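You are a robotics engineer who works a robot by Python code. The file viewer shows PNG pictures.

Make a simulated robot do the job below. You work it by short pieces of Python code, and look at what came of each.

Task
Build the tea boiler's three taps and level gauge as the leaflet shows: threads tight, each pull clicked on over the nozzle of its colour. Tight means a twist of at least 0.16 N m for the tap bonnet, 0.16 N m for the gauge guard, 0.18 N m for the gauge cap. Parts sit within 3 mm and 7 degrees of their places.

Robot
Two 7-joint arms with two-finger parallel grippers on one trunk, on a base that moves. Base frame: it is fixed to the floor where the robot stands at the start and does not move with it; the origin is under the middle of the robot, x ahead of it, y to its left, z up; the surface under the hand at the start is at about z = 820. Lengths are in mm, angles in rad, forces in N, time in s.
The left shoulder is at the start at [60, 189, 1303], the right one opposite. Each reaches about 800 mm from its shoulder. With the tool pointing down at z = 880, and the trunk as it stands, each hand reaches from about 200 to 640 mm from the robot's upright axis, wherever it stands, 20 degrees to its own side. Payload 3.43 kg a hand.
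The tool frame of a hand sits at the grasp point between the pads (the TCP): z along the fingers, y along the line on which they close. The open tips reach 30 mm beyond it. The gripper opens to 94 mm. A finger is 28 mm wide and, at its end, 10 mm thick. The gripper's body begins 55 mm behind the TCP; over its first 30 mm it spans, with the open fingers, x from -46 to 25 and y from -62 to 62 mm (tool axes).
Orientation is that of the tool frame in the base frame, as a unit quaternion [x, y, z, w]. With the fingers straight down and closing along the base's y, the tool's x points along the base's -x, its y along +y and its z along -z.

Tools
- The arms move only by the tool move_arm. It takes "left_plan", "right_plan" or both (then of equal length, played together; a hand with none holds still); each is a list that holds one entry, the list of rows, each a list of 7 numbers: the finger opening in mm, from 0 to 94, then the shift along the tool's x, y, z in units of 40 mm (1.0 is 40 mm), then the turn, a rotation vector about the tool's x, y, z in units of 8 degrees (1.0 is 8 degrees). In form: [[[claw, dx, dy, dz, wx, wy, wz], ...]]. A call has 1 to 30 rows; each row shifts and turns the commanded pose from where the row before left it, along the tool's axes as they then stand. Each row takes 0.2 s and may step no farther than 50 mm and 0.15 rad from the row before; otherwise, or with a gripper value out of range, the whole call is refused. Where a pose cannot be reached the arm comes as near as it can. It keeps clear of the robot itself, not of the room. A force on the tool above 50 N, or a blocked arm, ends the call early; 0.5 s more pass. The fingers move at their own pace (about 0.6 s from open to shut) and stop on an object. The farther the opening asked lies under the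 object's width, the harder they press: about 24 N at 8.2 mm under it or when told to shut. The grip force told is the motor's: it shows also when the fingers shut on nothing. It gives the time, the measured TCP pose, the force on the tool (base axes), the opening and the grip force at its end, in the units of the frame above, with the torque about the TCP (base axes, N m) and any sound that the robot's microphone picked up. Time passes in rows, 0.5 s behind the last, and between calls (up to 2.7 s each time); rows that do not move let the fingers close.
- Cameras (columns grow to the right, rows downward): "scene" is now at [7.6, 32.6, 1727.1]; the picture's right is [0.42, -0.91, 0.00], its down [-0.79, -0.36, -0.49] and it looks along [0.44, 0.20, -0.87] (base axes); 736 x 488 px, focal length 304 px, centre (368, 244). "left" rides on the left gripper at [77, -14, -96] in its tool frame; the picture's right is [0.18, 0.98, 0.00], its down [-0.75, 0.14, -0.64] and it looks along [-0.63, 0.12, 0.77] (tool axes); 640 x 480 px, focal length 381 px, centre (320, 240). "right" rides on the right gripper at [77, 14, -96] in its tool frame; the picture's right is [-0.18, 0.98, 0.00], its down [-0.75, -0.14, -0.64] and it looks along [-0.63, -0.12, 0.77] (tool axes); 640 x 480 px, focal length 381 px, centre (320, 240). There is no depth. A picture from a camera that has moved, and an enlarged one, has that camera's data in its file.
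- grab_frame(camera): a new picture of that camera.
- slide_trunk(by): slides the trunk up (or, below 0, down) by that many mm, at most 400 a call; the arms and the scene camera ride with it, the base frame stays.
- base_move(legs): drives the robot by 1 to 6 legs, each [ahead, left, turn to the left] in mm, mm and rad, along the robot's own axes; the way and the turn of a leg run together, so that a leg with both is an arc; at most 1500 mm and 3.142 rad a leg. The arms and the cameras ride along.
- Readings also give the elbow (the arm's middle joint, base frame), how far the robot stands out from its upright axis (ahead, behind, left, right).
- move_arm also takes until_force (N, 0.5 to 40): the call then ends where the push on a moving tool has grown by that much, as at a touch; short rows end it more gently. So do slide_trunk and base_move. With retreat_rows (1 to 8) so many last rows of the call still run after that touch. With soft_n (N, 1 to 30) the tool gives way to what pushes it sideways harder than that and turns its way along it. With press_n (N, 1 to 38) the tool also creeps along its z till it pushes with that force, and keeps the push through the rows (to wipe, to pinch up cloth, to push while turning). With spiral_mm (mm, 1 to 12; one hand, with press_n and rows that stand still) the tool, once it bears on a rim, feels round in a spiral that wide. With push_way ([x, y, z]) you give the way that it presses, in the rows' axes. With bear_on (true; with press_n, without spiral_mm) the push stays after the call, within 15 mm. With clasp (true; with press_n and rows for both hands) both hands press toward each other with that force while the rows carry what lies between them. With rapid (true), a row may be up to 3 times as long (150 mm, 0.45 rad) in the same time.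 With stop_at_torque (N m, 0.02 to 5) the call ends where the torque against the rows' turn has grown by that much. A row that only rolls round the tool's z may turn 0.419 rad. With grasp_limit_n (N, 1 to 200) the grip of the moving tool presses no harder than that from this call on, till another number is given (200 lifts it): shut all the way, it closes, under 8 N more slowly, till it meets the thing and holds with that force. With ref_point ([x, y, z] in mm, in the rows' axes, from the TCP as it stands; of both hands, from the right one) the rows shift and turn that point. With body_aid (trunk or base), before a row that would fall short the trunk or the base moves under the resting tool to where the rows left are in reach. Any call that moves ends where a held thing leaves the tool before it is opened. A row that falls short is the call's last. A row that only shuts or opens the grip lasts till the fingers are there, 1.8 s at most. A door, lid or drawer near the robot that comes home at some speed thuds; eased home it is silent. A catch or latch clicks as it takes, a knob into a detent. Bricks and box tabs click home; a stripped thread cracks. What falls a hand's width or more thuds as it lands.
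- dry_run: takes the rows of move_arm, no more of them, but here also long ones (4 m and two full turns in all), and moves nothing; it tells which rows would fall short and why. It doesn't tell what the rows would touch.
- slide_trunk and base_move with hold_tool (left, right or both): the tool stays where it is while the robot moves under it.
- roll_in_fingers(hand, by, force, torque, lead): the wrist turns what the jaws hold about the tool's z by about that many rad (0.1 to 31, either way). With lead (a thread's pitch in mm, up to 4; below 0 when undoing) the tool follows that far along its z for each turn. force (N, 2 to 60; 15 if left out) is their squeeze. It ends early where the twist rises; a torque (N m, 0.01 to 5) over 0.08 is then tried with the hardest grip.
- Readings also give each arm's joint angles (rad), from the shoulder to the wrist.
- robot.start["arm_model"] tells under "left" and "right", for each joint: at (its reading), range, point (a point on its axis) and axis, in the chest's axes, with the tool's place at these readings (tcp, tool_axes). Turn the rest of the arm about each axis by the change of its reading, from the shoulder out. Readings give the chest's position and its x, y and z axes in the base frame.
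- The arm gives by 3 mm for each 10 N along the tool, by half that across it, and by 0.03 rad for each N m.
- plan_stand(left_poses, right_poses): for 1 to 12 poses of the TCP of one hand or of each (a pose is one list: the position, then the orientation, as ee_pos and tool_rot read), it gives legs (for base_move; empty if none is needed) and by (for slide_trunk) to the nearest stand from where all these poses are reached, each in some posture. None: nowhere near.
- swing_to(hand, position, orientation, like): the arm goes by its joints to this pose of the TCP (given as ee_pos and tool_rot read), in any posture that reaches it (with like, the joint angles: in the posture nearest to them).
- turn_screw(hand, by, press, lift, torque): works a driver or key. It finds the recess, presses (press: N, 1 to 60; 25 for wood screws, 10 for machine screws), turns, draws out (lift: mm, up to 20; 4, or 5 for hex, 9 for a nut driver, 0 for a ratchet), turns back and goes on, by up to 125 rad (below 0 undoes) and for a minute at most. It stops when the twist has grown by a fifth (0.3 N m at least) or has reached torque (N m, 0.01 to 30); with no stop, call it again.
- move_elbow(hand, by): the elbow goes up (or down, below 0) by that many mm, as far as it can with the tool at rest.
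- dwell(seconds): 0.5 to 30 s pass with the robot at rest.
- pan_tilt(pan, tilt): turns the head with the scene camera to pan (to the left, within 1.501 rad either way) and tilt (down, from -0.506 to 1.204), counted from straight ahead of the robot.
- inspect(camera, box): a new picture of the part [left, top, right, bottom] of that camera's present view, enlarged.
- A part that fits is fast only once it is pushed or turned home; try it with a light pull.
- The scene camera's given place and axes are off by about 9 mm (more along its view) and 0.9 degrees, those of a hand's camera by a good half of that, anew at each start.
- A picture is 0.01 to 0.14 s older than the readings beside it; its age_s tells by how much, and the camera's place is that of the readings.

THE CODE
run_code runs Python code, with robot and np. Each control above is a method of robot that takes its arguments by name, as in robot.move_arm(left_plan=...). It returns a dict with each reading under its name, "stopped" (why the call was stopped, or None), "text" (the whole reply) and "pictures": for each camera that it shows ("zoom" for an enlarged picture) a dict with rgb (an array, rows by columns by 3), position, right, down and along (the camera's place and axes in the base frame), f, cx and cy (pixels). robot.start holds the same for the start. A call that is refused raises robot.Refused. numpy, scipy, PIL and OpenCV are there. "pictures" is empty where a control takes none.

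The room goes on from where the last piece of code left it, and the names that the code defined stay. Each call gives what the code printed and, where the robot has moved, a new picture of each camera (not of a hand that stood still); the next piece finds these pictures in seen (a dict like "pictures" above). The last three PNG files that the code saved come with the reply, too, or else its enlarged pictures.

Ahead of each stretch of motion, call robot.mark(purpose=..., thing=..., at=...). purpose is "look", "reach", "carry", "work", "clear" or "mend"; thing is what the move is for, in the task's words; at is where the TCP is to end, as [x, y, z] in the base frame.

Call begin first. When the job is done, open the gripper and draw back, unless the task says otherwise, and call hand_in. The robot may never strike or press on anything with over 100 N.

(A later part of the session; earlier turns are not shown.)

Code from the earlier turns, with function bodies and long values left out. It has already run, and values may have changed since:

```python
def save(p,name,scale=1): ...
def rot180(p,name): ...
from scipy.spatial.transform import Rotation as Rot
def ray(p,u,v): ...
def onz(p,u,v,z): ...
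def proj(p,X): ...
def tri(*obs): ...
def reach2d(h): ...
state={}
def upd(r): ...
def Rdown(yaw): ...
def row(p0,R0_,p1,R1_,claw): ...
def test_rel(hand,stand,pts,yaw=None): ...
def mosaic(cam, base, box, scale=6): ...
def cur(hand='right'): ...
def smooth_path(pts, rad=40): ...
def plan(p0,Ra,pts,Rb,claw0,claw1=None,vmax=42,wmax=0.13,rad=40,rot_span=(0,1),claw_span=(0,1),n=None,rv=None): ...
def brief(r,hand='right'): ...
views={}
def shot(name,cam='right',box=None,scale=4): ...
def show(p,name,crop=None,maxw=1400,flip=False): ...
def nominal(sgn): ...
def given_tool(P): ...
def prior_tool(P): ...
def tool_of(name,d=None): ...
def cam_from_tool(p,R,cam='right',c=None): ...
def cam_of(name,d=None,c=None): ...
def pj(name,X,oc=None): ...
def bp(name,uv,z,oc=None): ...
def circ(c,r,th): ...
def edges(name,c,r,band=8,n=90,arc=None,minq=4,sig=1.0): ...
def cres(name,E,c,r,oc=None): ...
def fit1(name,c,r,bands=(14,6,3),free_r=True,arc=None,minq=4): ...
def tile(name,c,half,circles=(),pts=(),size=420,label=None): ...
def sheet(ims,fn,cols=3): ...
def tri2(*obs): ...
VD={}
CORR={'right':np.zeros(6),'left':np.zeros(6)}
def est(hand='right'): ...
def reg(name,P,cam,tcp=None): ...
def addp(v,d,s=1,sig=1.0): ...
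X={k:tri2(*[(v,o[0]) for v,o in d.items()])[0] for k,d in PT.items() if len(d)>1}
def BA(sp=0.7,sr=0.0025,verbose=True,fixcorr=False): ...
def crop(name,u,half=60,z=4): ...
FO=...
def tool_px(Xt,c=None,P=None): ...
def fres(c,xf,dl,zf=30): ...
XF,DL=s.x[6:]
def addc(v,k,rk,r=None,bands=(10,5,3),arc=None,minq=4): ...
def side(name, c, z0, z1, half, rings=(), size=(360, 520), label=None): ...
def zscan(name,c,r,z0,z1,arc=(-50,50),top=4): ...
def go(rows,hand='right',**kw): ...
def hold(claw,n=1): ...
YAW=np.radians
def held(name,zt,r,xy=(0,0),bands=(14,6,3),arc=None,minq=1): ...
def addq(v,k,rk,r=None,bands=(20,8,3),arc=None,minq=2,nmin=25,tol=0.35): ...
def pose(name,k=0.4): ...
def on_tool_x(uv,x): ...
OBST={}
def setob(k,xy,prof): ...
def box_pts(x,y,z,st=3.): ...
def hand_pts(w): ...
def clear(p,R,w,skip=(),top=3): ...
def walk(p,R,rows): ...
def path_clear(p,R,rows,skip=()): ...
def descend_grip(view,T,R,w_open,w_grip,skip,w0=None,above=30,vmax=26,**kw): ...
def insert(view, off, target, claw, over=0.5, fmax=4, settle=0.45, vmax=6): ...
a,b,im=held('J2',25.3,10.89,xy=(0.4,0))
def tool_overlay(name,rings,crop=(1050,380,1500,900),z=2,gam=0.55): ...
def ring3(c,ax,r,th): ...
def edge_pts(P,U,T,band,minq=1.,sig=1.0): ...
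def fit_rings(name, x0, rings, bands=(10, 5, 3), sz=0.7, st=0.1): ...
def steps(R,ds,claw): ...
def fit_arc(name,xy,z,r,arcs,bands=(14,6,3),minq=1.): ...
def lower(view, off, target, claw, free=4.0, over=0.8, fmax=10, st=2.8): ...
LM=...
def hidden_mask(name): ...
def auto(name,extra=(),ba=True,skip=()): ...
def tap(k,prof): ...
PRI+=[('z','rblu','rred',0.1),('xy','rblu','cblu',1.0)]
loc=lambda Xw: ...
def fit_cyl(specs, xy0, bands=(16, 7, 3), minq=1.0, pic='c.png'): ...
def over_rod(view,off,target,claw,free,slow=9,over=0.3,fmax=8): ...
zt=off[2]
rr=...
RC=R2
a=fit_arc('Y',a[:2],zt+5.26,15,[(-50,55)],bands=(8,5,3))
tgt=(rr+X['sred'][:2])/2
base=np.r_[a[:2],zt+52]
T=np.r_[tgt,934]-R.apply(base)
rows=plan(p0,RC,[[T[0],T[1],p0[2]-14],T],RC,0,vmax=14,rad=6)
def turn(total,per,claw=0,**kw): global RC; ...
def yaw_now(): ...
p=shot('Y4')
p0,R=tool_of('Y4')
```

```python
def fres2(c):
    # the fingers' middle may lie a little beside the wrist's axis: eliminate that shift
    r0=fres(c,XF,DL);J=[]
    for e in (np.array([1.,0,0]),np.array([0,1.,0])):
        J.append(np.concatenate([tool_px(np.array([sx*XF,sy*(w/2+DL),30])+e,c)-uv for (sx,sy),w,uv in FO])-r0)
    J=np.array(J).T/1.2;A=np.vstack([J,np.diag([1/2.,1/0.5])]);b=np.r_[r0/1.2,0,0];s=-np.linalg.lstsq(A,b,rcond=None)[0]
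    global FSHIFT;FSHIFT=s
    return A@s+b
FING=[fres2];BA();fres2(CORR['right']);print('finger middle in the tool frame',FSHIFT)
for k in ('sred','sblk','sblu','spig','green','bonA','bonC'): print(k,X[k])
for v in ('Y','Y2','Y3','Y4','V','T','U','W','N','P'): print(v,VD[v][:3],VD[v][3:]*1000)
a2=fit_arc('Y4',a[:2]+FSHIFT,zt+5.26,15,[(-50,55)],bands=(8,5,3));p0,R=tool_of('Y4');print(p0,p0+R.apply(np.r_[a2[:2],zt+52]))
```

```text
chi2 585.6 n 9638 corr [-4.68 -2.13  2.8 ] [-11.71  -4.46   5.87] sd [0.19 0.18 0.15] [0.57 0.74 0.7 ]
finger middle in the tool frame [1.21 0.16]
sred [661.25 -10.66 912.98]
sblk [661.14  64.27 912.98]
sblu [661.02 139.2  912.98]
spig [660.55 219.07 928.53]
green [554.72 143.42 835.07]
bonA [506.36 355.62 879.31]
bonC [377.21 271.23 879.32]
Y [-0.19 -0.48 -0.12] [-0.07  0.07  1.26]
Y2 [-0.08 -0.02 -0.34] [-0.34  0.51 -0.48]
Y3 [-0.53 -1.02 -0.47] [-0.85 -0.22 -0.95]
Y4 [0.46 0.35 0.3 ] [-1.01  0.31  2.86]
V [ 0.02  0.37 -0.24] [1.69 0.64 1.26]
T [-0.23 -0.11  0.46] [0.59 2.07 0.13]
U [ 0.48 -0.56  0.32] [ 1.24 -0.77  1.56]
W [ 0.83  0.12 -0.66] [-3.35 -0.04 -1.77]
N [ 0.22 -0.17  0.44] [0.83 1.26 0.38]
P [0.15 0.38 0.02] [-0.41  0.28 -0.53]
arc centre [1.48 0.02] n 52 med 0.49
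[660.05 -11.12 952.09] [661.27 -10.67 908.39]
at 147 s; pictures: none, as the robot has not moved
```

```python
def turn(total,per,claw=0,shift=(0,0,0),**kw):
    global RC
    n=int(np.ceil(abs(total)/per));rows=[[float(claw),0,0,0,0,0,total/n/np.radians(8)] for _ in range(n)]
    rows[0][1:4]=[float(x) for x in RC.inv().apply(np.array(shift,float))/40]
    r=go(rows,**kw)
    if r['stopped'] is None: RC=RC*Rot.from_rotvec([0,0,total])
    else: RC=Rdown(yaw_now())
    return r
r=turn(2.1,0.24,shift=(-0.9,-0.3,0),press_n=5,stop_at_torque=0.12,ref_point=[1.48,0,0])
p=shot('Y5');ims=auto('Y5',skip=('sred',));p0,R=tool_of('Y5');a2=fit_arc('Y5',a2[:2],zt+5.26,15,[(-50,55)],bands=(8,5,3));print(p0,R.apply([0,0,1000]),'base',p0+R.apply(np.r_[a2[:2],zt+52]));show(p,'a.png',maxw=1280)
```

```text
t 149.6 pos [661.0, -9.3, 951.7] yaw 80.5 tilt [0.0015, 0.0013] F [-2.0, -1.1, 3.9] M [0.01, -0.03, 0.04] w 41.9 gf 24.5 q [0.449, 1.079, 0.065, 1.745, 0.0, 0.253, 2.866] stopped None
    ["right joints allow a turn about the tool's z of: [0.175, -5.934]"]
Y5 green green_o d=[-0.46  0.87] r=10.43 n=85 
Y5 sblk sock_o d=[-0.46  0.99] r=16.97 n=49 
chi2 593.8 n 9778 corr [-4.69 -2.19  2.79] [-11.83  -4.37   5.82] sd [0.19 0.17 0.15] [0.55 0.72 0.7 ]
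arc centre [1.44 0.03] n 52 med 0.93
[661.64  -9.   951.  ] [   -2.18     0.29 -1000.  ] base [661.27 -10.41 907.31]
at 150 s; pictures: scene, right, a.png
```

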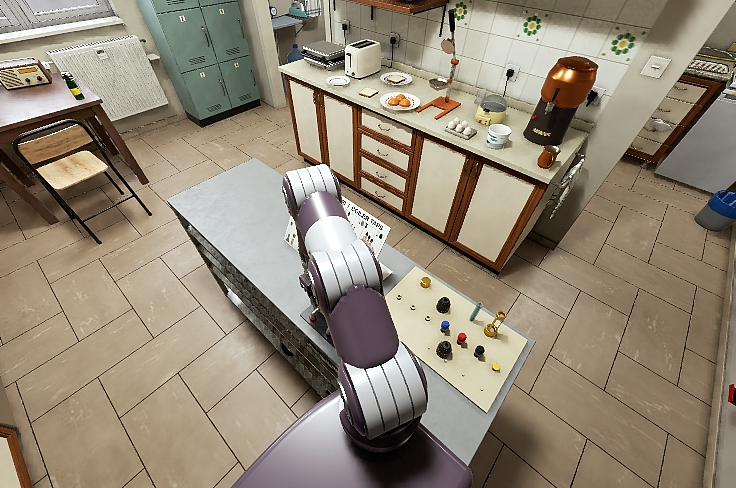

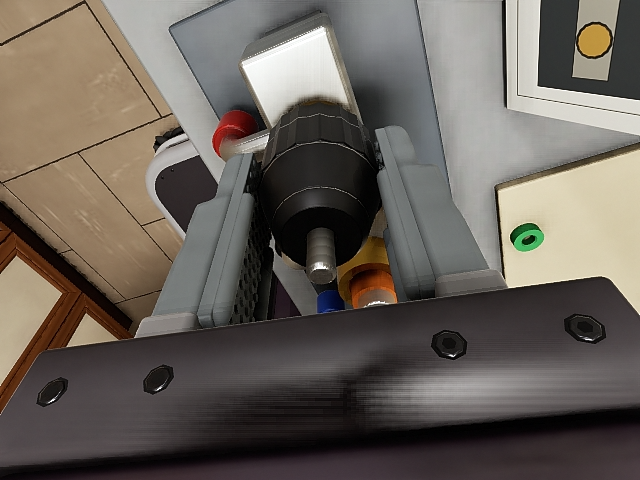

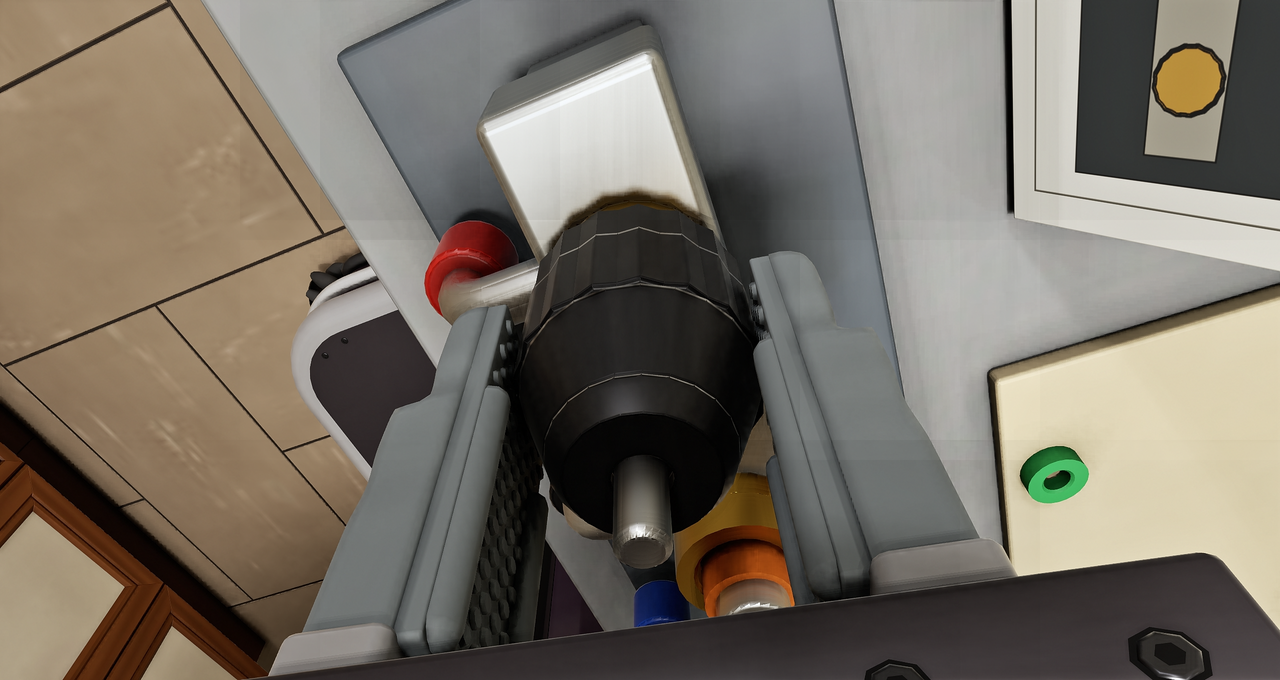

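```python
def rewind(total,w_open,w_grip,shift_tool=(0,0,0)):
    global RC
    n=int(np.ceil(total/0.41))
    rows=[[float(w_open)]+[float(x)/40 for x in shift_tool]+[0,0,0]] if False else hold(w_open)
    rr_=[[float(w_open),0,0,0,0,0,-total/n/np.radians(8)] for _ in range(n)]
    rr_[0][1:4]=[float(x)/40 for x in shift_tool]
    r=go(rows+rr_+hold(w_open)+hold(w_grip,2));RC=RC*Rot.from_rotvec([0,0,-total]);return r
robot.mark(purpose='work',thing='tap bonnet',at=[661.2,-10.6,950])
sh=np.array([1.44,0,0])+RC.inv().apply([-0.3,-0.15,1.2])
r=rewind(5.6,53,36,sh)
r=turn(5.6,0.2,claw=36,press_n=4,stop_at_torque=0.1)
p=shot('Y6');ims=auto('Y6',skip=('sred',));p0,R=tool_of('Y6');show(p,'a.png',maxw=1280)
x,im=fit_rings('Y6',[0,0,zt,0,0],[(5.26,15,[(-50,55)]),(0,4.8,[(-80,80)]),(0.6,12.3,[(130,240)])],st=0.005,sz=3);print(p0,'top',p0+R.apply(x[:3]));sheet([im],'b.png',1)
```

```text
Traceback (most recent call last):
  File "code68", line 11, in <module>
    r=rewind(5.6,53,36,sh)
  File "code68", line 8, in rewind
    r=go(rows+rr_+hold(w_open)+hold(w_grip,2));RC=RC*Rot.from_rotvec([0,0,-total]);return r
  File "code23", line 3, in go
    r=upd(robot.move_arm(**{hand+'_plan':[rows]},**kw));brief(r,hand);return r
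          ~~~~~~~~~~~~~~^^^^^^^^^^^^^^^^^^^^^^^^^^^^^^
Refused: row 2 steps farther than a row can; nothing moved
at 150 s; pictures: scene
```

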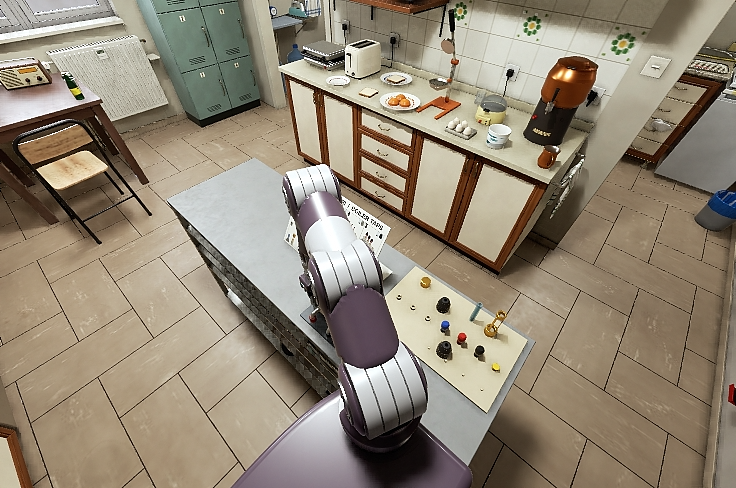

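```python
def rewind(total,w_open,w_grip,shift_tool=(0,0,0)):
    global RC
    rest=total-0.14;n=int(np.ceil(rest/0.41))
    rows=hold(w_open)+[[float(w_open)]+[float(x)/40 for x in shift_tool]+[0,0,-0.14/np.radians(8)]]+[[float(w_open),0,0,0,0,0,-rest/n/np.radians(8)] for _ in range(n)]
    r=go(rows+hold(w_open)+hold(w_grip,2));RC=RC*Rot.from_rotvec([0,0,-total]);return r
r=rewind(5.6,53,36,sh)
r=turn(5.6,0.2,claw=36,press_n=4,stop_at_torque=0.1)
p=shot('Y6');ims=auto('Y6',skip=('sred',));p0,R=tool_of('Y6');show(p,'a.png',maxw=1280)
x,im=fit_rings('Y6',[0,0,zt,0,0],[(5.26,15,[(-50,55)]),(0,4.8,[(-80,80)]),(0.6,12.3,[(130,240)])],st=0.005,sz=3);print(p0,'top',p0+R.apply(x[:3]));sheet([im],'b.png',1)
```

```text
t 154.7 pos [663.1, -10.3, 950.2] yaw 41.5 tilt [-0.0033, 0.003] F [-0.4, -1.2, -0.4] M [0.19, 0.18, -0.06] w 42.3 gf 16.5 q [0.445, 1.025, 0.182, 1.674, -0.014, 0.262, -2.717] stopped None
    ["right joints allow a turn about the tool's z of: [5.76, -0.175]"]
t 160.7 pos [661.8, -10.1, 948.5] yaw 80.6 tilt [-0.0026, 0.003] F [-2.7, 1.3, 2.7] M [0.03, 0.01, 0.05] w 42.3 gf 14.8 q [0.445, 0.974, 0.293, 1.597, -0.012, 0.278, 2.88] stopped None
    ["right joints allow a turn about the tool's z of: [0.0, -5.76]"]
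Y6 green green_o d=[-0.18  0.17] r=10.43 n=85 
Y6 sblk sock_o d=[0.01 0.24] r=16.84 n=45 
chi2 601.4 n 9914 corr [-4.65 -2.18  2.81] [-11.74  -4.54   5.84] sd [0.19 0.17 0.14] [0.53 0.71 0.69]
top [ 0.93  0.06 -9.21] lean deg [-0.01 -0.07] n 113 med res 0.75
[661.28  -9.79 948.45] top [661.09 -10.7  957.66]
at 161 s; pictures: scene, right, a.png, b.png
```

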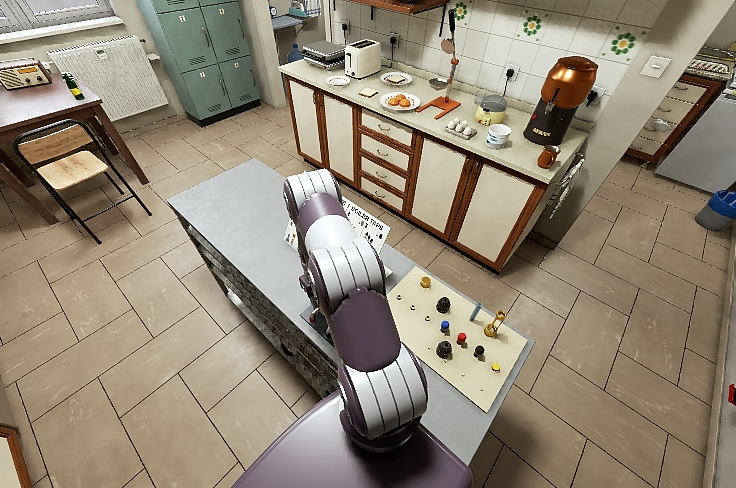

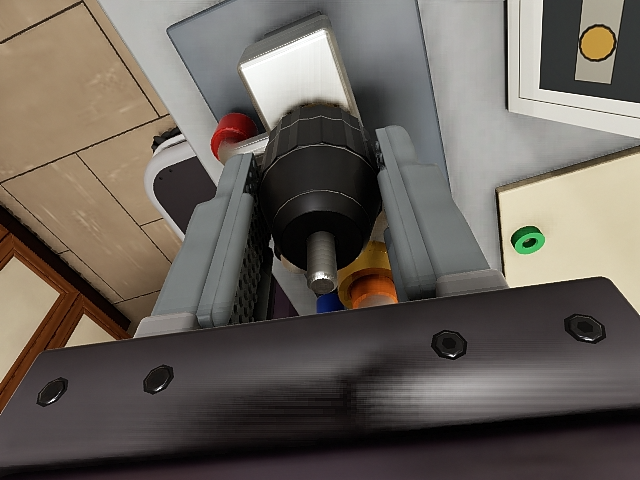

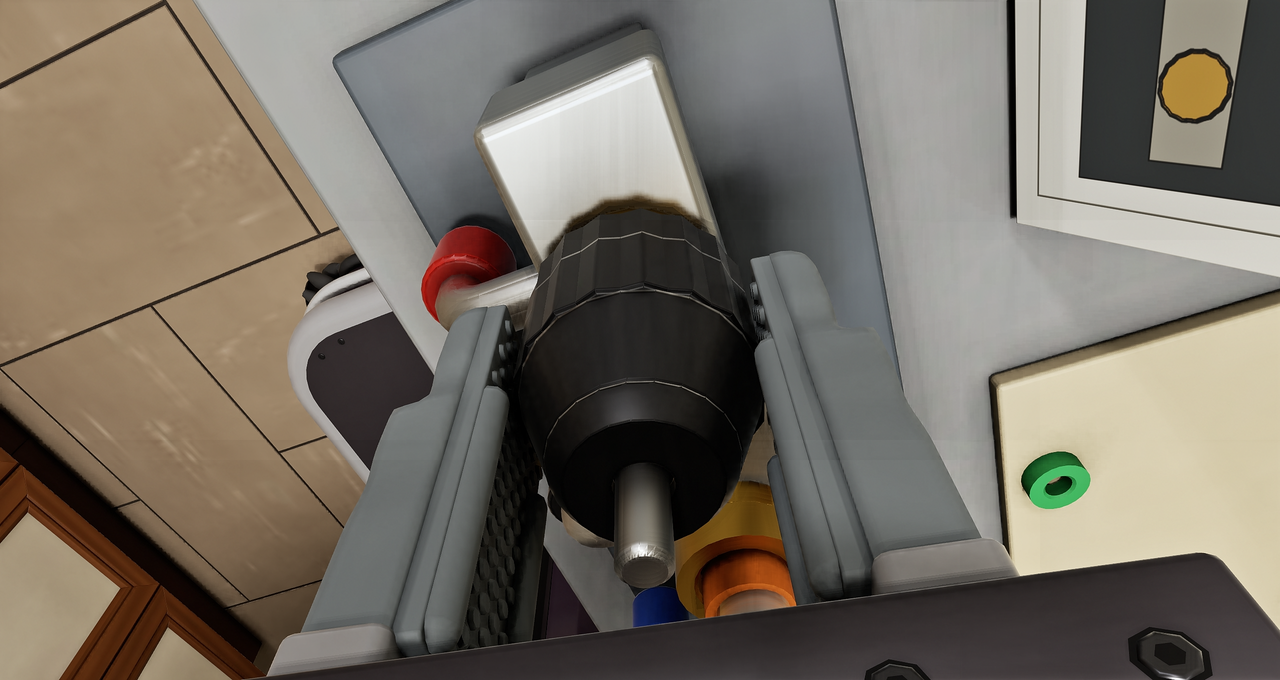

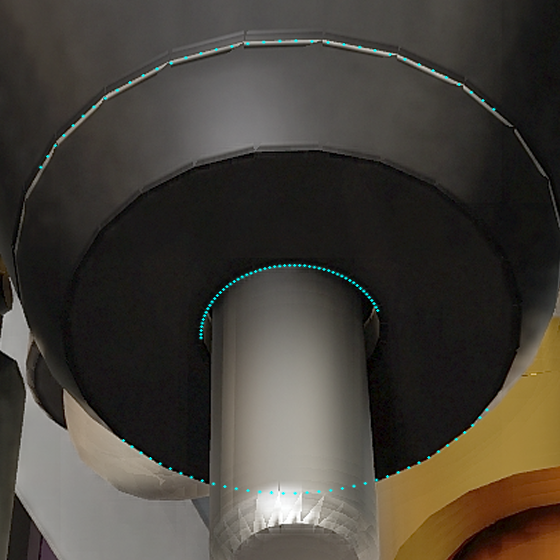

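```python
r=rewind(5.6,53,36,np.array([0.9,0,0])+RC.inv().apply([-0.4,0.2,0.9]))
r=turn(5.5,0.2,claw=36,press_n=4,stop_at_torque=0.1)
p=shot('Y7');ims=auto('Y7',skip=('sred',));p0,R=tool_of('Y7');show(p,'a.png',maxw=1280)
BON=[(5.26,15,[(-50,55)]),(0,4.8,[(-80,80)]),(0.6,12.3,[(130,240)])]
x,im=fit_rings('Y7',[0,0,x[2],0,0],BON,st=0.005,sz=3,bands=(14,6,3));print(p0,'top',p0+R.apply(x[:3]));sheet([im],'b.png',1)
```

```text
t 165.3 pos [662.7, -11.0, 948.0] yaw 41.5 tilt [-0.0037, -0.0014] F [1.7, 1.8, -0.6] M [-0.02, 0.01, -0.08] w 42.3 gf 17.1 q [0.445, 0.939, 0.367, 1.548, -0.007, 0.286, -2.726] stopped None
    ["right joints allow a turn about the tool's z of: [5.76, -0.175]"]
t 171.4 pos [662.2, -9.9, 947.2] yaw 86.2 tilt [-0.0014, 0.0015] F [-2.1, 1.6, 2.3] M [0.0, -0.01, 0.04] w 42.3 gf 16.4 q [0.447, 0.913, 0.433, 1.497, 0.0, 0.298, 2.768] stopped None
    ["right joints allow a turn about the tool's z of: [0.175, -5.76]"]
Y7 green green_o d=[0.37 0.58] r=10.44 n=86 
Y7 sblk sock_o d=[0.51 0.62] r=16.97 n=46 
chi2 609.1 n 10052 corr [-4.65 -2.17  2.8 ] [-11.79  -4.49   5.8 ] sd [0.18 0.16 0.14] [0.52 0.7  0.69]
top [ 0.6   0.03 -9.45] lean deg [-0.06 -0.18] n 105 med res 0.78
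[661.27 -10.04 946.39] top [661.22 -10.62 955.84]
at 171 s; pictures: scene, right, a.png, b.png
```

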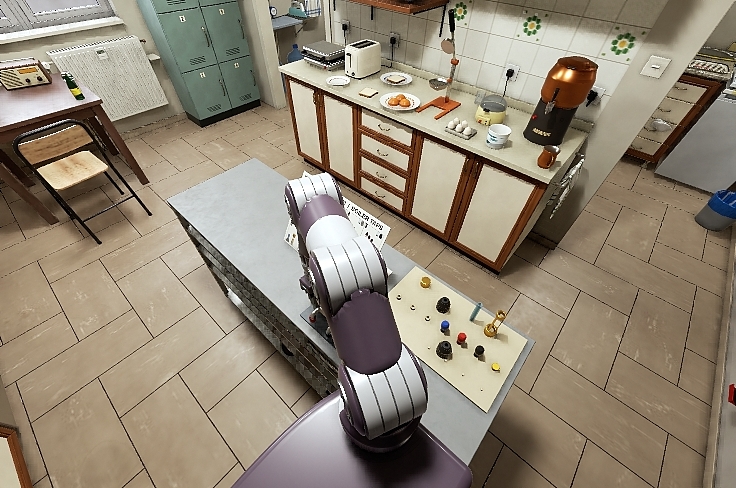

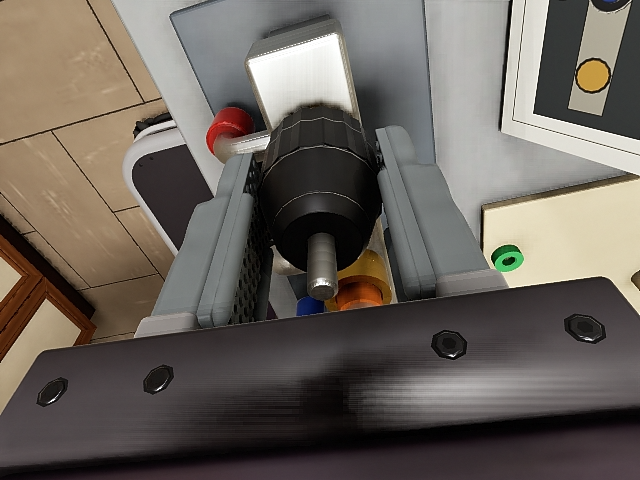

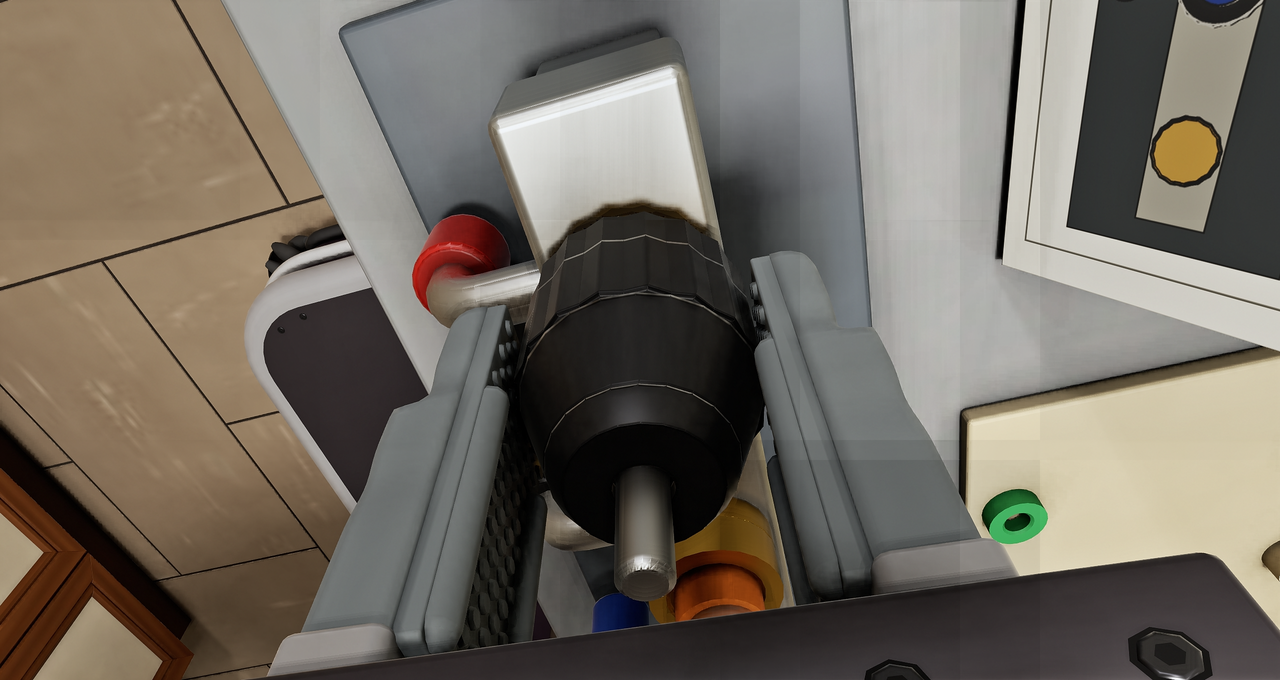

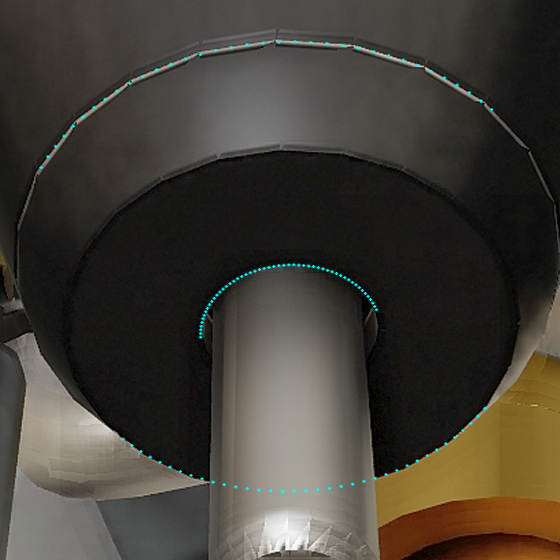

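```python
r=rewind(5.2,53,36,np.array([0.6,0,0])+RC.inv().apply([-0.3,0.2,0.7]))
y0=yaw_now()
r=turn(4.4,0.15,claw=36,press_n=4,stop_at_torque=0.1)
print('turned',(y0-yaw_now())%(2*np.pi))
p=shot('Y8');ims=auto('Y8',skip=('sred',));p0,R=tool_of('Y8');show(p,'a.png',maxw=1280)
x,im=fit_rings('Y8',[0,0,x[2],0,0],BON,st=0.005,sz=3,bands=(14,6,3));print(p0,'top',p0+R.apply(x[:3]))
```

```text
t 176.2 pos [661.1, -11.1, 946.3] yaw 24.6 tilt [-0.0039, -0.0009] F [-1.1, -1.4, -0.1] M [-0.04, 0.0, 0.04] w 41.8 gf 14.9 q [0.447, 0.894, 0.469, 1.473, -0.002, 0.304, -2.438] stopped None
    ["right joints allow a turn about the tool's z of: [5.411, -0.524]"]
t 179.8 pos [662.0, -10.8, 945.3] yaw -91.1 tilt [0.0029, 0.0028] F [1.4, 1.7, 0.1] M [-0.02, -0.05, -0.14] w 41.8 gf 13.9 q [0.447, 0.888, 0.487, 1.456, -0.002, 0.312, -0.419] stopped stopped in row 16 (right hand): the torque grew by the amount asked; the commanded pose is now the measured one
    ["right joints allow a turn about the tool's z of: [3.316, -2.443]", 'stopped in row 16 (right hand): the torque grew by the amount asked; the commanded pose is now the measured one']
turned 2.019906358973041
chi2 609.1 n 10052 corr [-4.65 -2.17  2.8 ] [-11.79  -4.49   5.8 ] sd [0.18 0.16 0.14] [0.52 0.7  0.69]
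top [ 0.15  0.04 -9.94] lean deg [0.03 0.01] n 94 med res 0.40
[661.84 -11.17 945.16] top [661.87 -11.07 955.1 ]
at 180 s; pictures: scene, right, a.png
```

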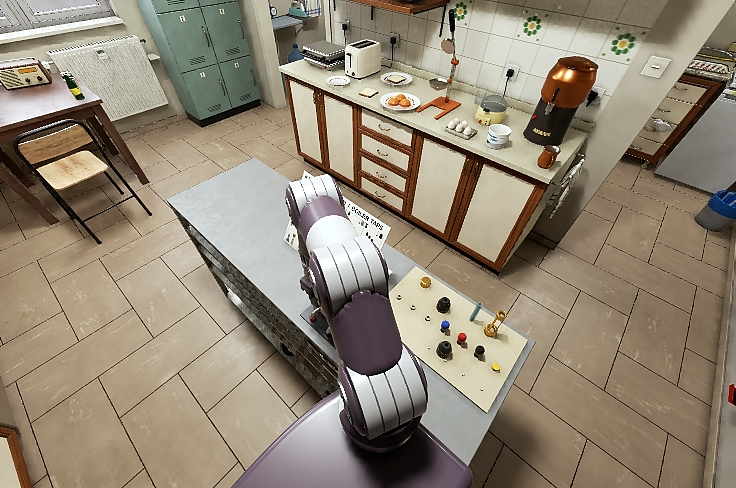

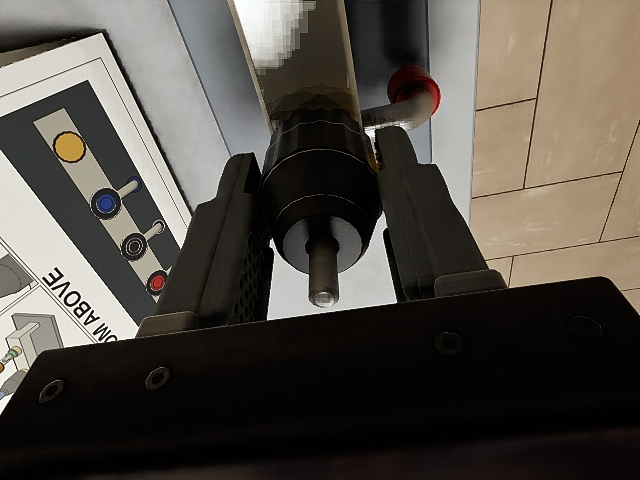

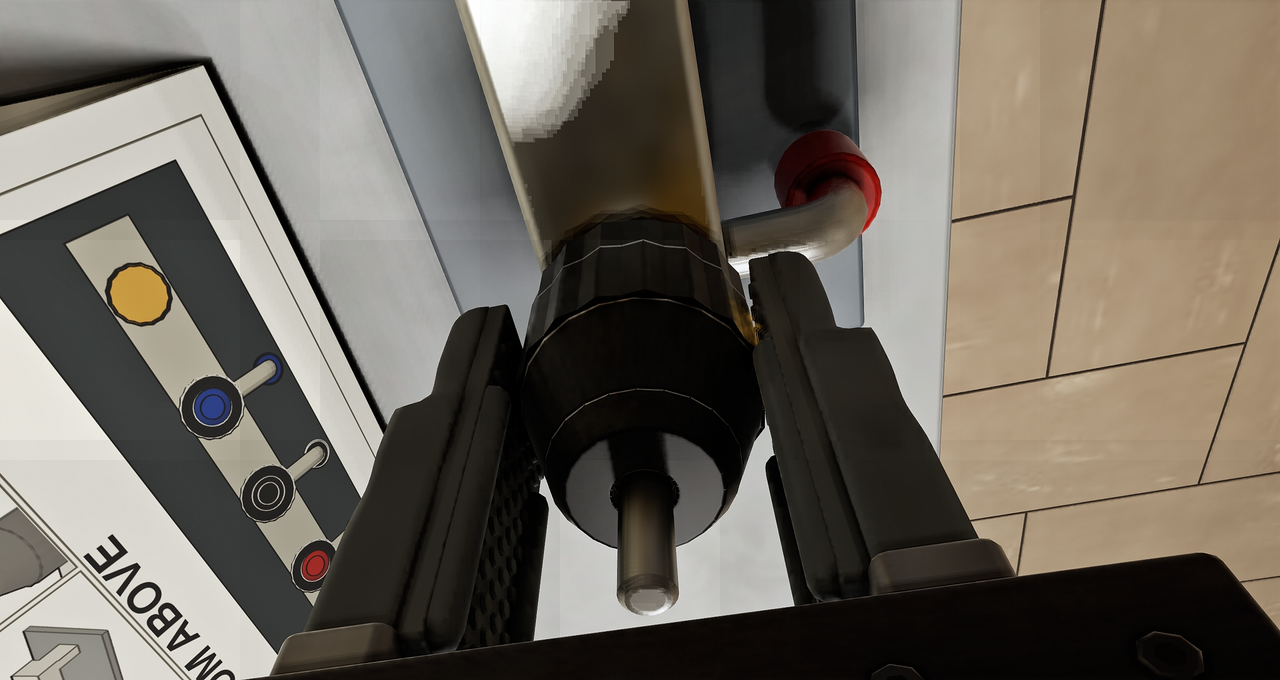

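```python
def nudge(ang,claw=0,n=2,still=3,**kw):
    global RC
    rows=[[float(claw),0,0,0,0,0,ang/n/np.radians(8)] for _ in range(n)]+hold(claw,still)
    r=go(rows,**kw);RC=RC*Rot.from_rotvec([0,0,ang]);return r
r=nudge(0.03,claw=36);print(r['text'])
```

```text
t 180.8 pos [662.0, -10.8, 945.3] yaw -92.1 tilt [0.0001, 0.0028] F [1.2, 1.4, 1.7] M [-0.05, -0.06, 0.19] w 41.8 gf 13.9 q [0.447, 0.89, 0.487, 1.452, -0.002, 0.314, -0.405] stopped None
    ["right joints allow a turn about the tool's z of: [3.316, -2.618]"]
t: 180.8
left_ee_pos: [1494.6, 92.8, 1115.0]
left_tool_rot: [0.704, 0.71, 0.0, -0.002]
left_wrist_force: [-0.1, -0.1, 0.0]
left_mean force: [0.04, -0.21, -0.12]
left_moment: [0.01, 0.04, 0.01]
left_grip_width: 94.1
left_gripper_force: 0.1
left_joint angles: [0.82, 0.225, 0.803, 1.431, 0.0, 0.684, -0.82]
left_elbow: [1350.3, 229.6, 1509.6]
right_ee_pos: [662.0, -10.8, 945.3]
right_tool_rot: [0.72, 0.694, 0.001, -0.001]
right_wrist_force: [1.2, 1.4, 1.7]
right_mean force: [1.7, 1.22, 1.32]
right_moment: [-0.05, -0.06, 0.19]
right_grip_width: 41.8
right_gripper_force: 13.9
right_joint angles: [0.447, 0.89, 0.487, 1.452, -0.002, 0.314, -0.405]
right_elbow: [709.5, 95.3, 1394.2]
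right joints allow a turn about the tool's z of: [3.316, -2.618]
trunk travel left (down, up): [-873.0, 117.0]
robot x, y, heading: [1019.8, 416.4, -1.564]
stands out: [475.0, 265.0, 534.0, 411.0]
chest position: [1021.4, 412.3, 1300.6]
chest axes: [[0.0071, -1.0, -0.0012], [1.0, 0.0071, -0.0005], [0.0006, -0.0012, 1.0]]
head pan, tilt: [-0.848, 0.852]
at 181 s; pictures: scene
```

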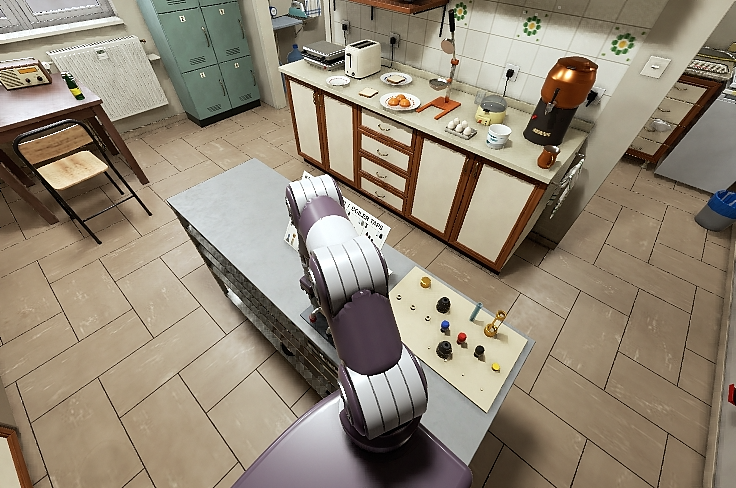

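```python
r=nudge(0.04,claw=36)
```

```text
t 181.9 pos [662.0, -10.8, 945.3] yaw -94.2 tilt [0.0001, 0.0028] F [1.1, 1.5, 1.8] M [-0.04, -0.02, 0.19] w 41.8 gf 14.2 q [0.447, 0.89, 0.487, 1.452, -0.002, 0.316, -0.365] stopped None
    ["right joints allow a turn about the tool's z of: [3.316, -2.618]"]
at 182 s; pictures: scene
```

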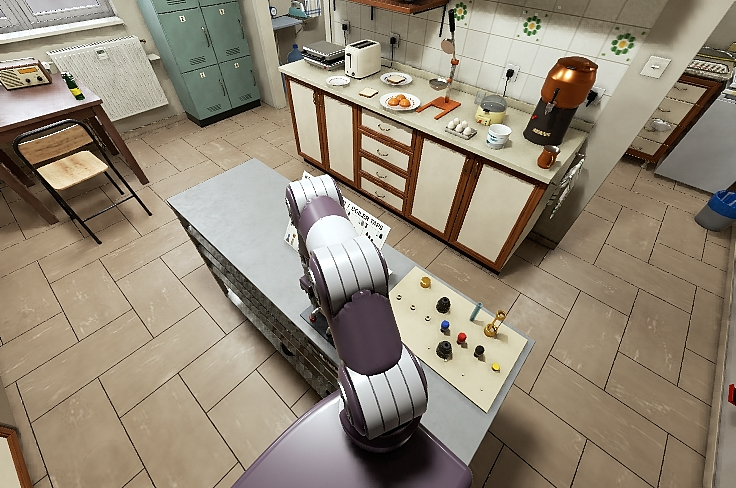

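```python
p=shot('Y9')
def two(a,b,crop,fn,gam=0.5):
    sheet([(255*(views[v]['rgb'][crop[1]:crop[3],crop[0]:crop[2]]/255.)**gam).astype(np.uint8) for v in (a,b)],fn,2)
two('Y8','Y9',(950,380,1650,1100),'a.png')
r=robot.inspect(camera='scene',box=[290,285,365,360]);save(r['pictures']['zoom'],'b.png')
for v in ('Y8','Y9'):
    print(v,prior_tool(views[v])[0],pj(v,[[681.5,257,892.5],[661.2,-10.6,893]]).tolist())
show(p,'c.png',maxw=1280)
```

```text
Y8 [661.84 -11.17 945.16] [[5873.17973494517, 31366.97636411703], [1271.5107348369065, 596.3859066003834]]
Y9 [661.81 -10.53 945.67] [[9133.377880228421, 37774.273733393944], [1273.2704978365985, 599.9179620698558]]
at 182 s; pictures: a.png, b.png, c.png
```

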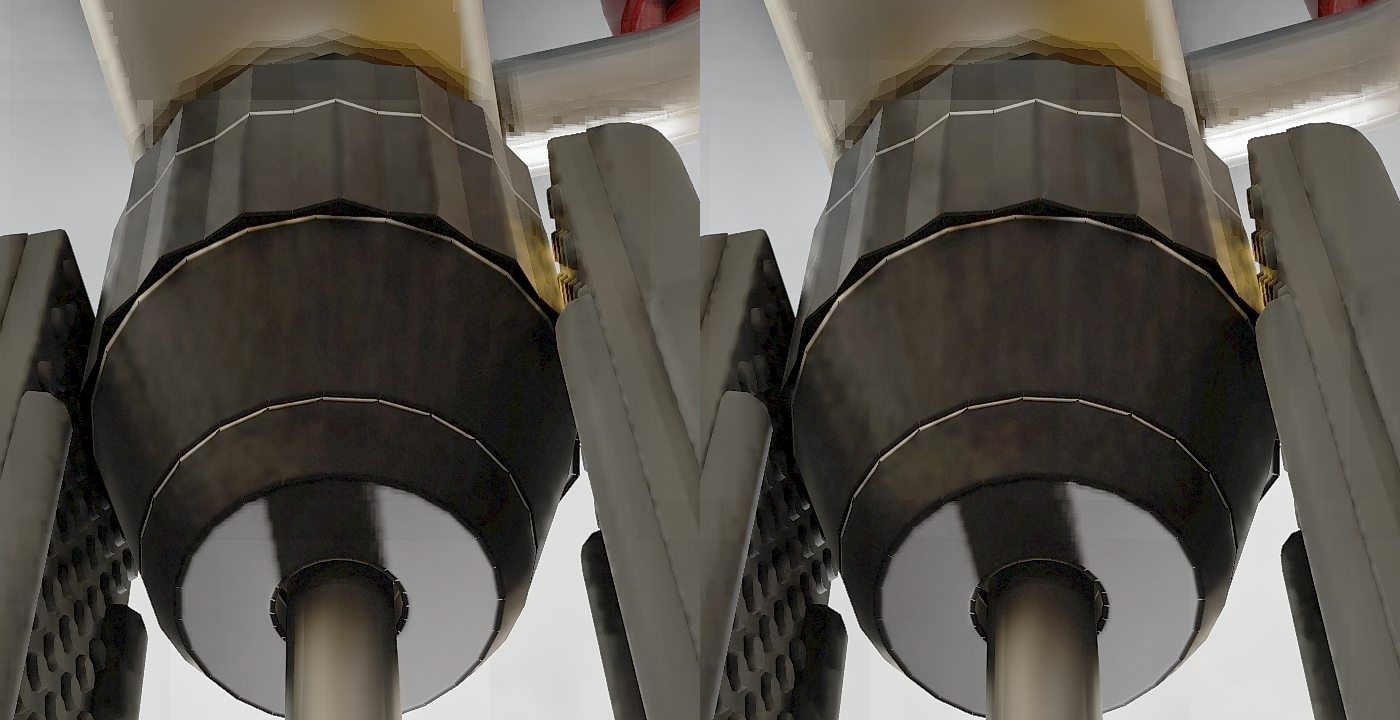

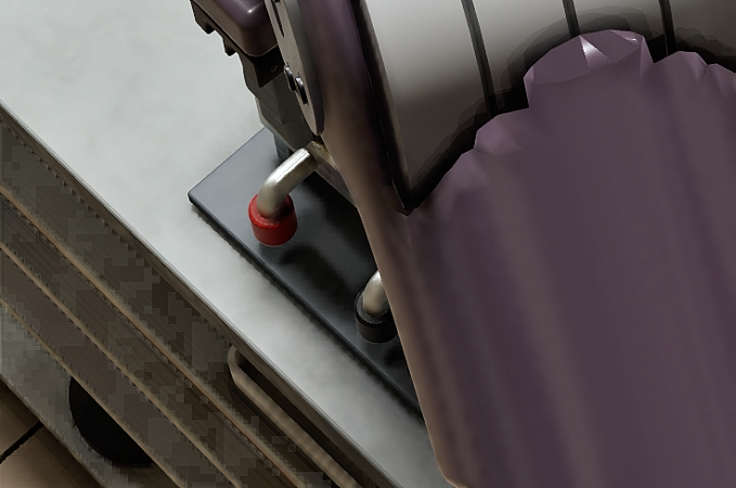

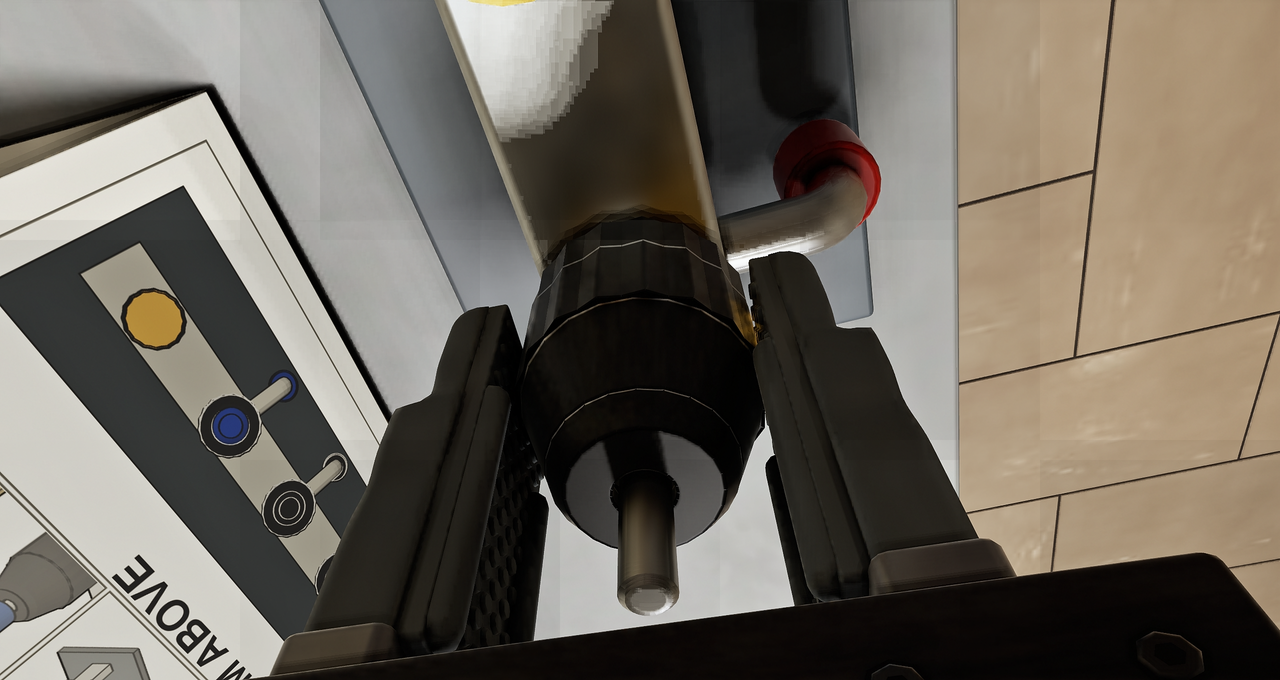

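```python
r=nudge(0.15,claw=36,n=4,stop_at_torque=0.2)
```

```text
t 183.8 pos [662.0, -10.8, 945.2] yaw -102.7 tilt [0.0034, 0.0053] F [2.0, 1.0, 0.1] M [-0.06, -0.02, 0.27] w 41.8 gf 14.2 q [0.447, 0.888, 0.489, 1.452, 0.0, 0.316, -0.216] stopped None
    ["right joints allow a turn about the tool's z of: [3.142, -2.793]"]
at 184 s; pictures: scene, right
```

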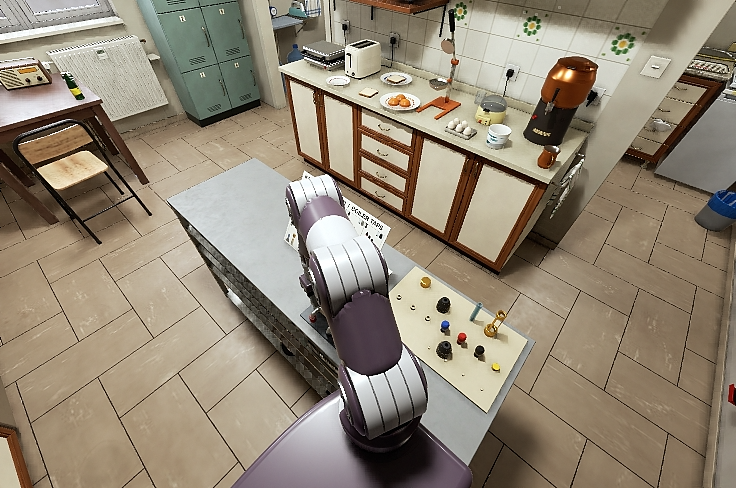

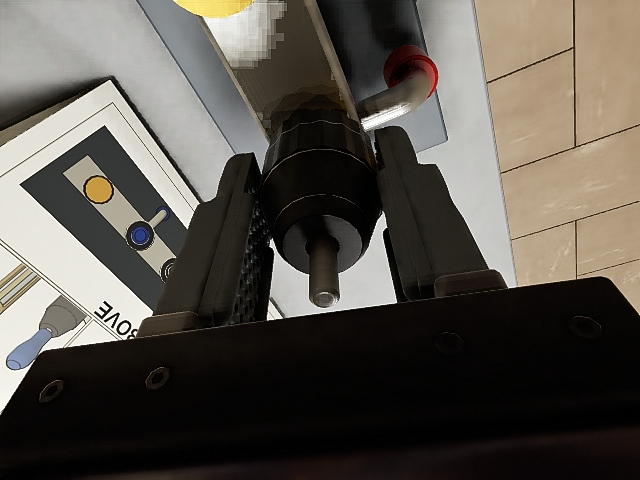

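```python
def refresh():
    for k in list(OBST):
        if k in X: OBST[k]=(X[k][:2].copy(),OBST[k][1])
BTAP=[(22,936),(18,948),(13,955.5),(4,976)]
setob('sred',X['sred'],BTAP);LM.pop('sred');refresh()
p1=np.r_[X['sred'][:2],944.8];RC=Rot.from_rotvec([0.003,-0.002,0])*Rdown(yaw_now())
R2=Rdown(YAW(-22));H=np.r_[X['bonA'][:2],922]
rows=hold(56)+plan(p1,RC,[[p1[0],p1[1],1040],[H[0]+12,H[1]-28,985],H],R2,56,56,rad=35,rot_span=(0.1,0.9))
print(len(rows),[clear(q,S,w,(),1)[0] for q,S,w in walk(p1,RC,rows)],robot.dry_run(right_plan=[rows])['text'])
robot.mark(purpose='reach',thing='tap bonnet',at=H.tolist())
r=go(rows);RC=R2
p=shot('Z');print(H,prior_tool(p)[0]);show(p,'a.png',maxw=1280)
X['seamA']=X['bonA']-[0,0,5.26];PRI+=[('xy','seamA','bonA',0.1),('z','seamA',X['bonA'][2]-5.26,0.1)]
ims=auto('Z',skip=('bonA',));p0,R=tool_of('Z')
ba,i1=fit_cyl([('Z','arc',15,X['bonA'][2]-5.26,-55,55),('Z','arc',12.3,X['bonA'][2]-0.6,130,230)],X['bonA']);sheet(i1,'b.png',1);print(X['bonA'],p0,R.apply([0,0,1000]))
```

```text
17 [(6.0, 'fing', 'sred'), (6.0, 'fing', 'sred'), (10.6, 'fing', 'sred'), (26.2, 'fing', 'sred'), (33.8, 'fing', 'sred'), (24.0, 'fing', 'sblk'), (21.6, 'fing', 'sblk'), (20.4, 'fing', 'sblu'), (30.0, 'fing', 'sblu'), (66.3, 'fing', 'spig'), (71.2, 'fing', 'spig'), (95.7, 'fing', 'spig'), (88.7, 'fing', 'bonA'), (71.9, 'fing', 'bonA'), (45.2, 'fing', 'bonA'), (22.7, 'fing', 'bonA'), (17.7, 'fing', 'bonA')] every row is in reach
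t 188.5 pos [509.5, 356.3, 922.7] yaw -22.6 tilt [-0.0024, -0.0016] F [0.3, 0.7, 0.7] M [0.01, -0.04, 0.01] w 55.7 gf 0.2 q [1.588, 0.754, 0.709, 1.62, 0.056, 0.056, -2.813] stopped None
    ["right joints allow a turn about the tool's z of: [6.283, -2.967]"]
[506.36 355.64 922.  ] [509.57 356.14 922.41]
Z green green_o d=[-1.41  0.05] r=10.42 n=53 
Z blu pull_t d=[-1.17  0.01] r=7.95 n=80 
chi2 613.7 n 10197 corr [-4.7  -2.18  2.8 ] [-11.79  -4.51   5.66] sd [0.18 0.16 0.14] [0.51 0.69 0.68]
cyl [505.96 355.76] n 40 med 0.60
[506.29 355.62 879.34] [510.57 356.23 922.51] [  -5.     -2.14 -999.99]
at 189 s; pictures: scene, right, a.png, b.png
```

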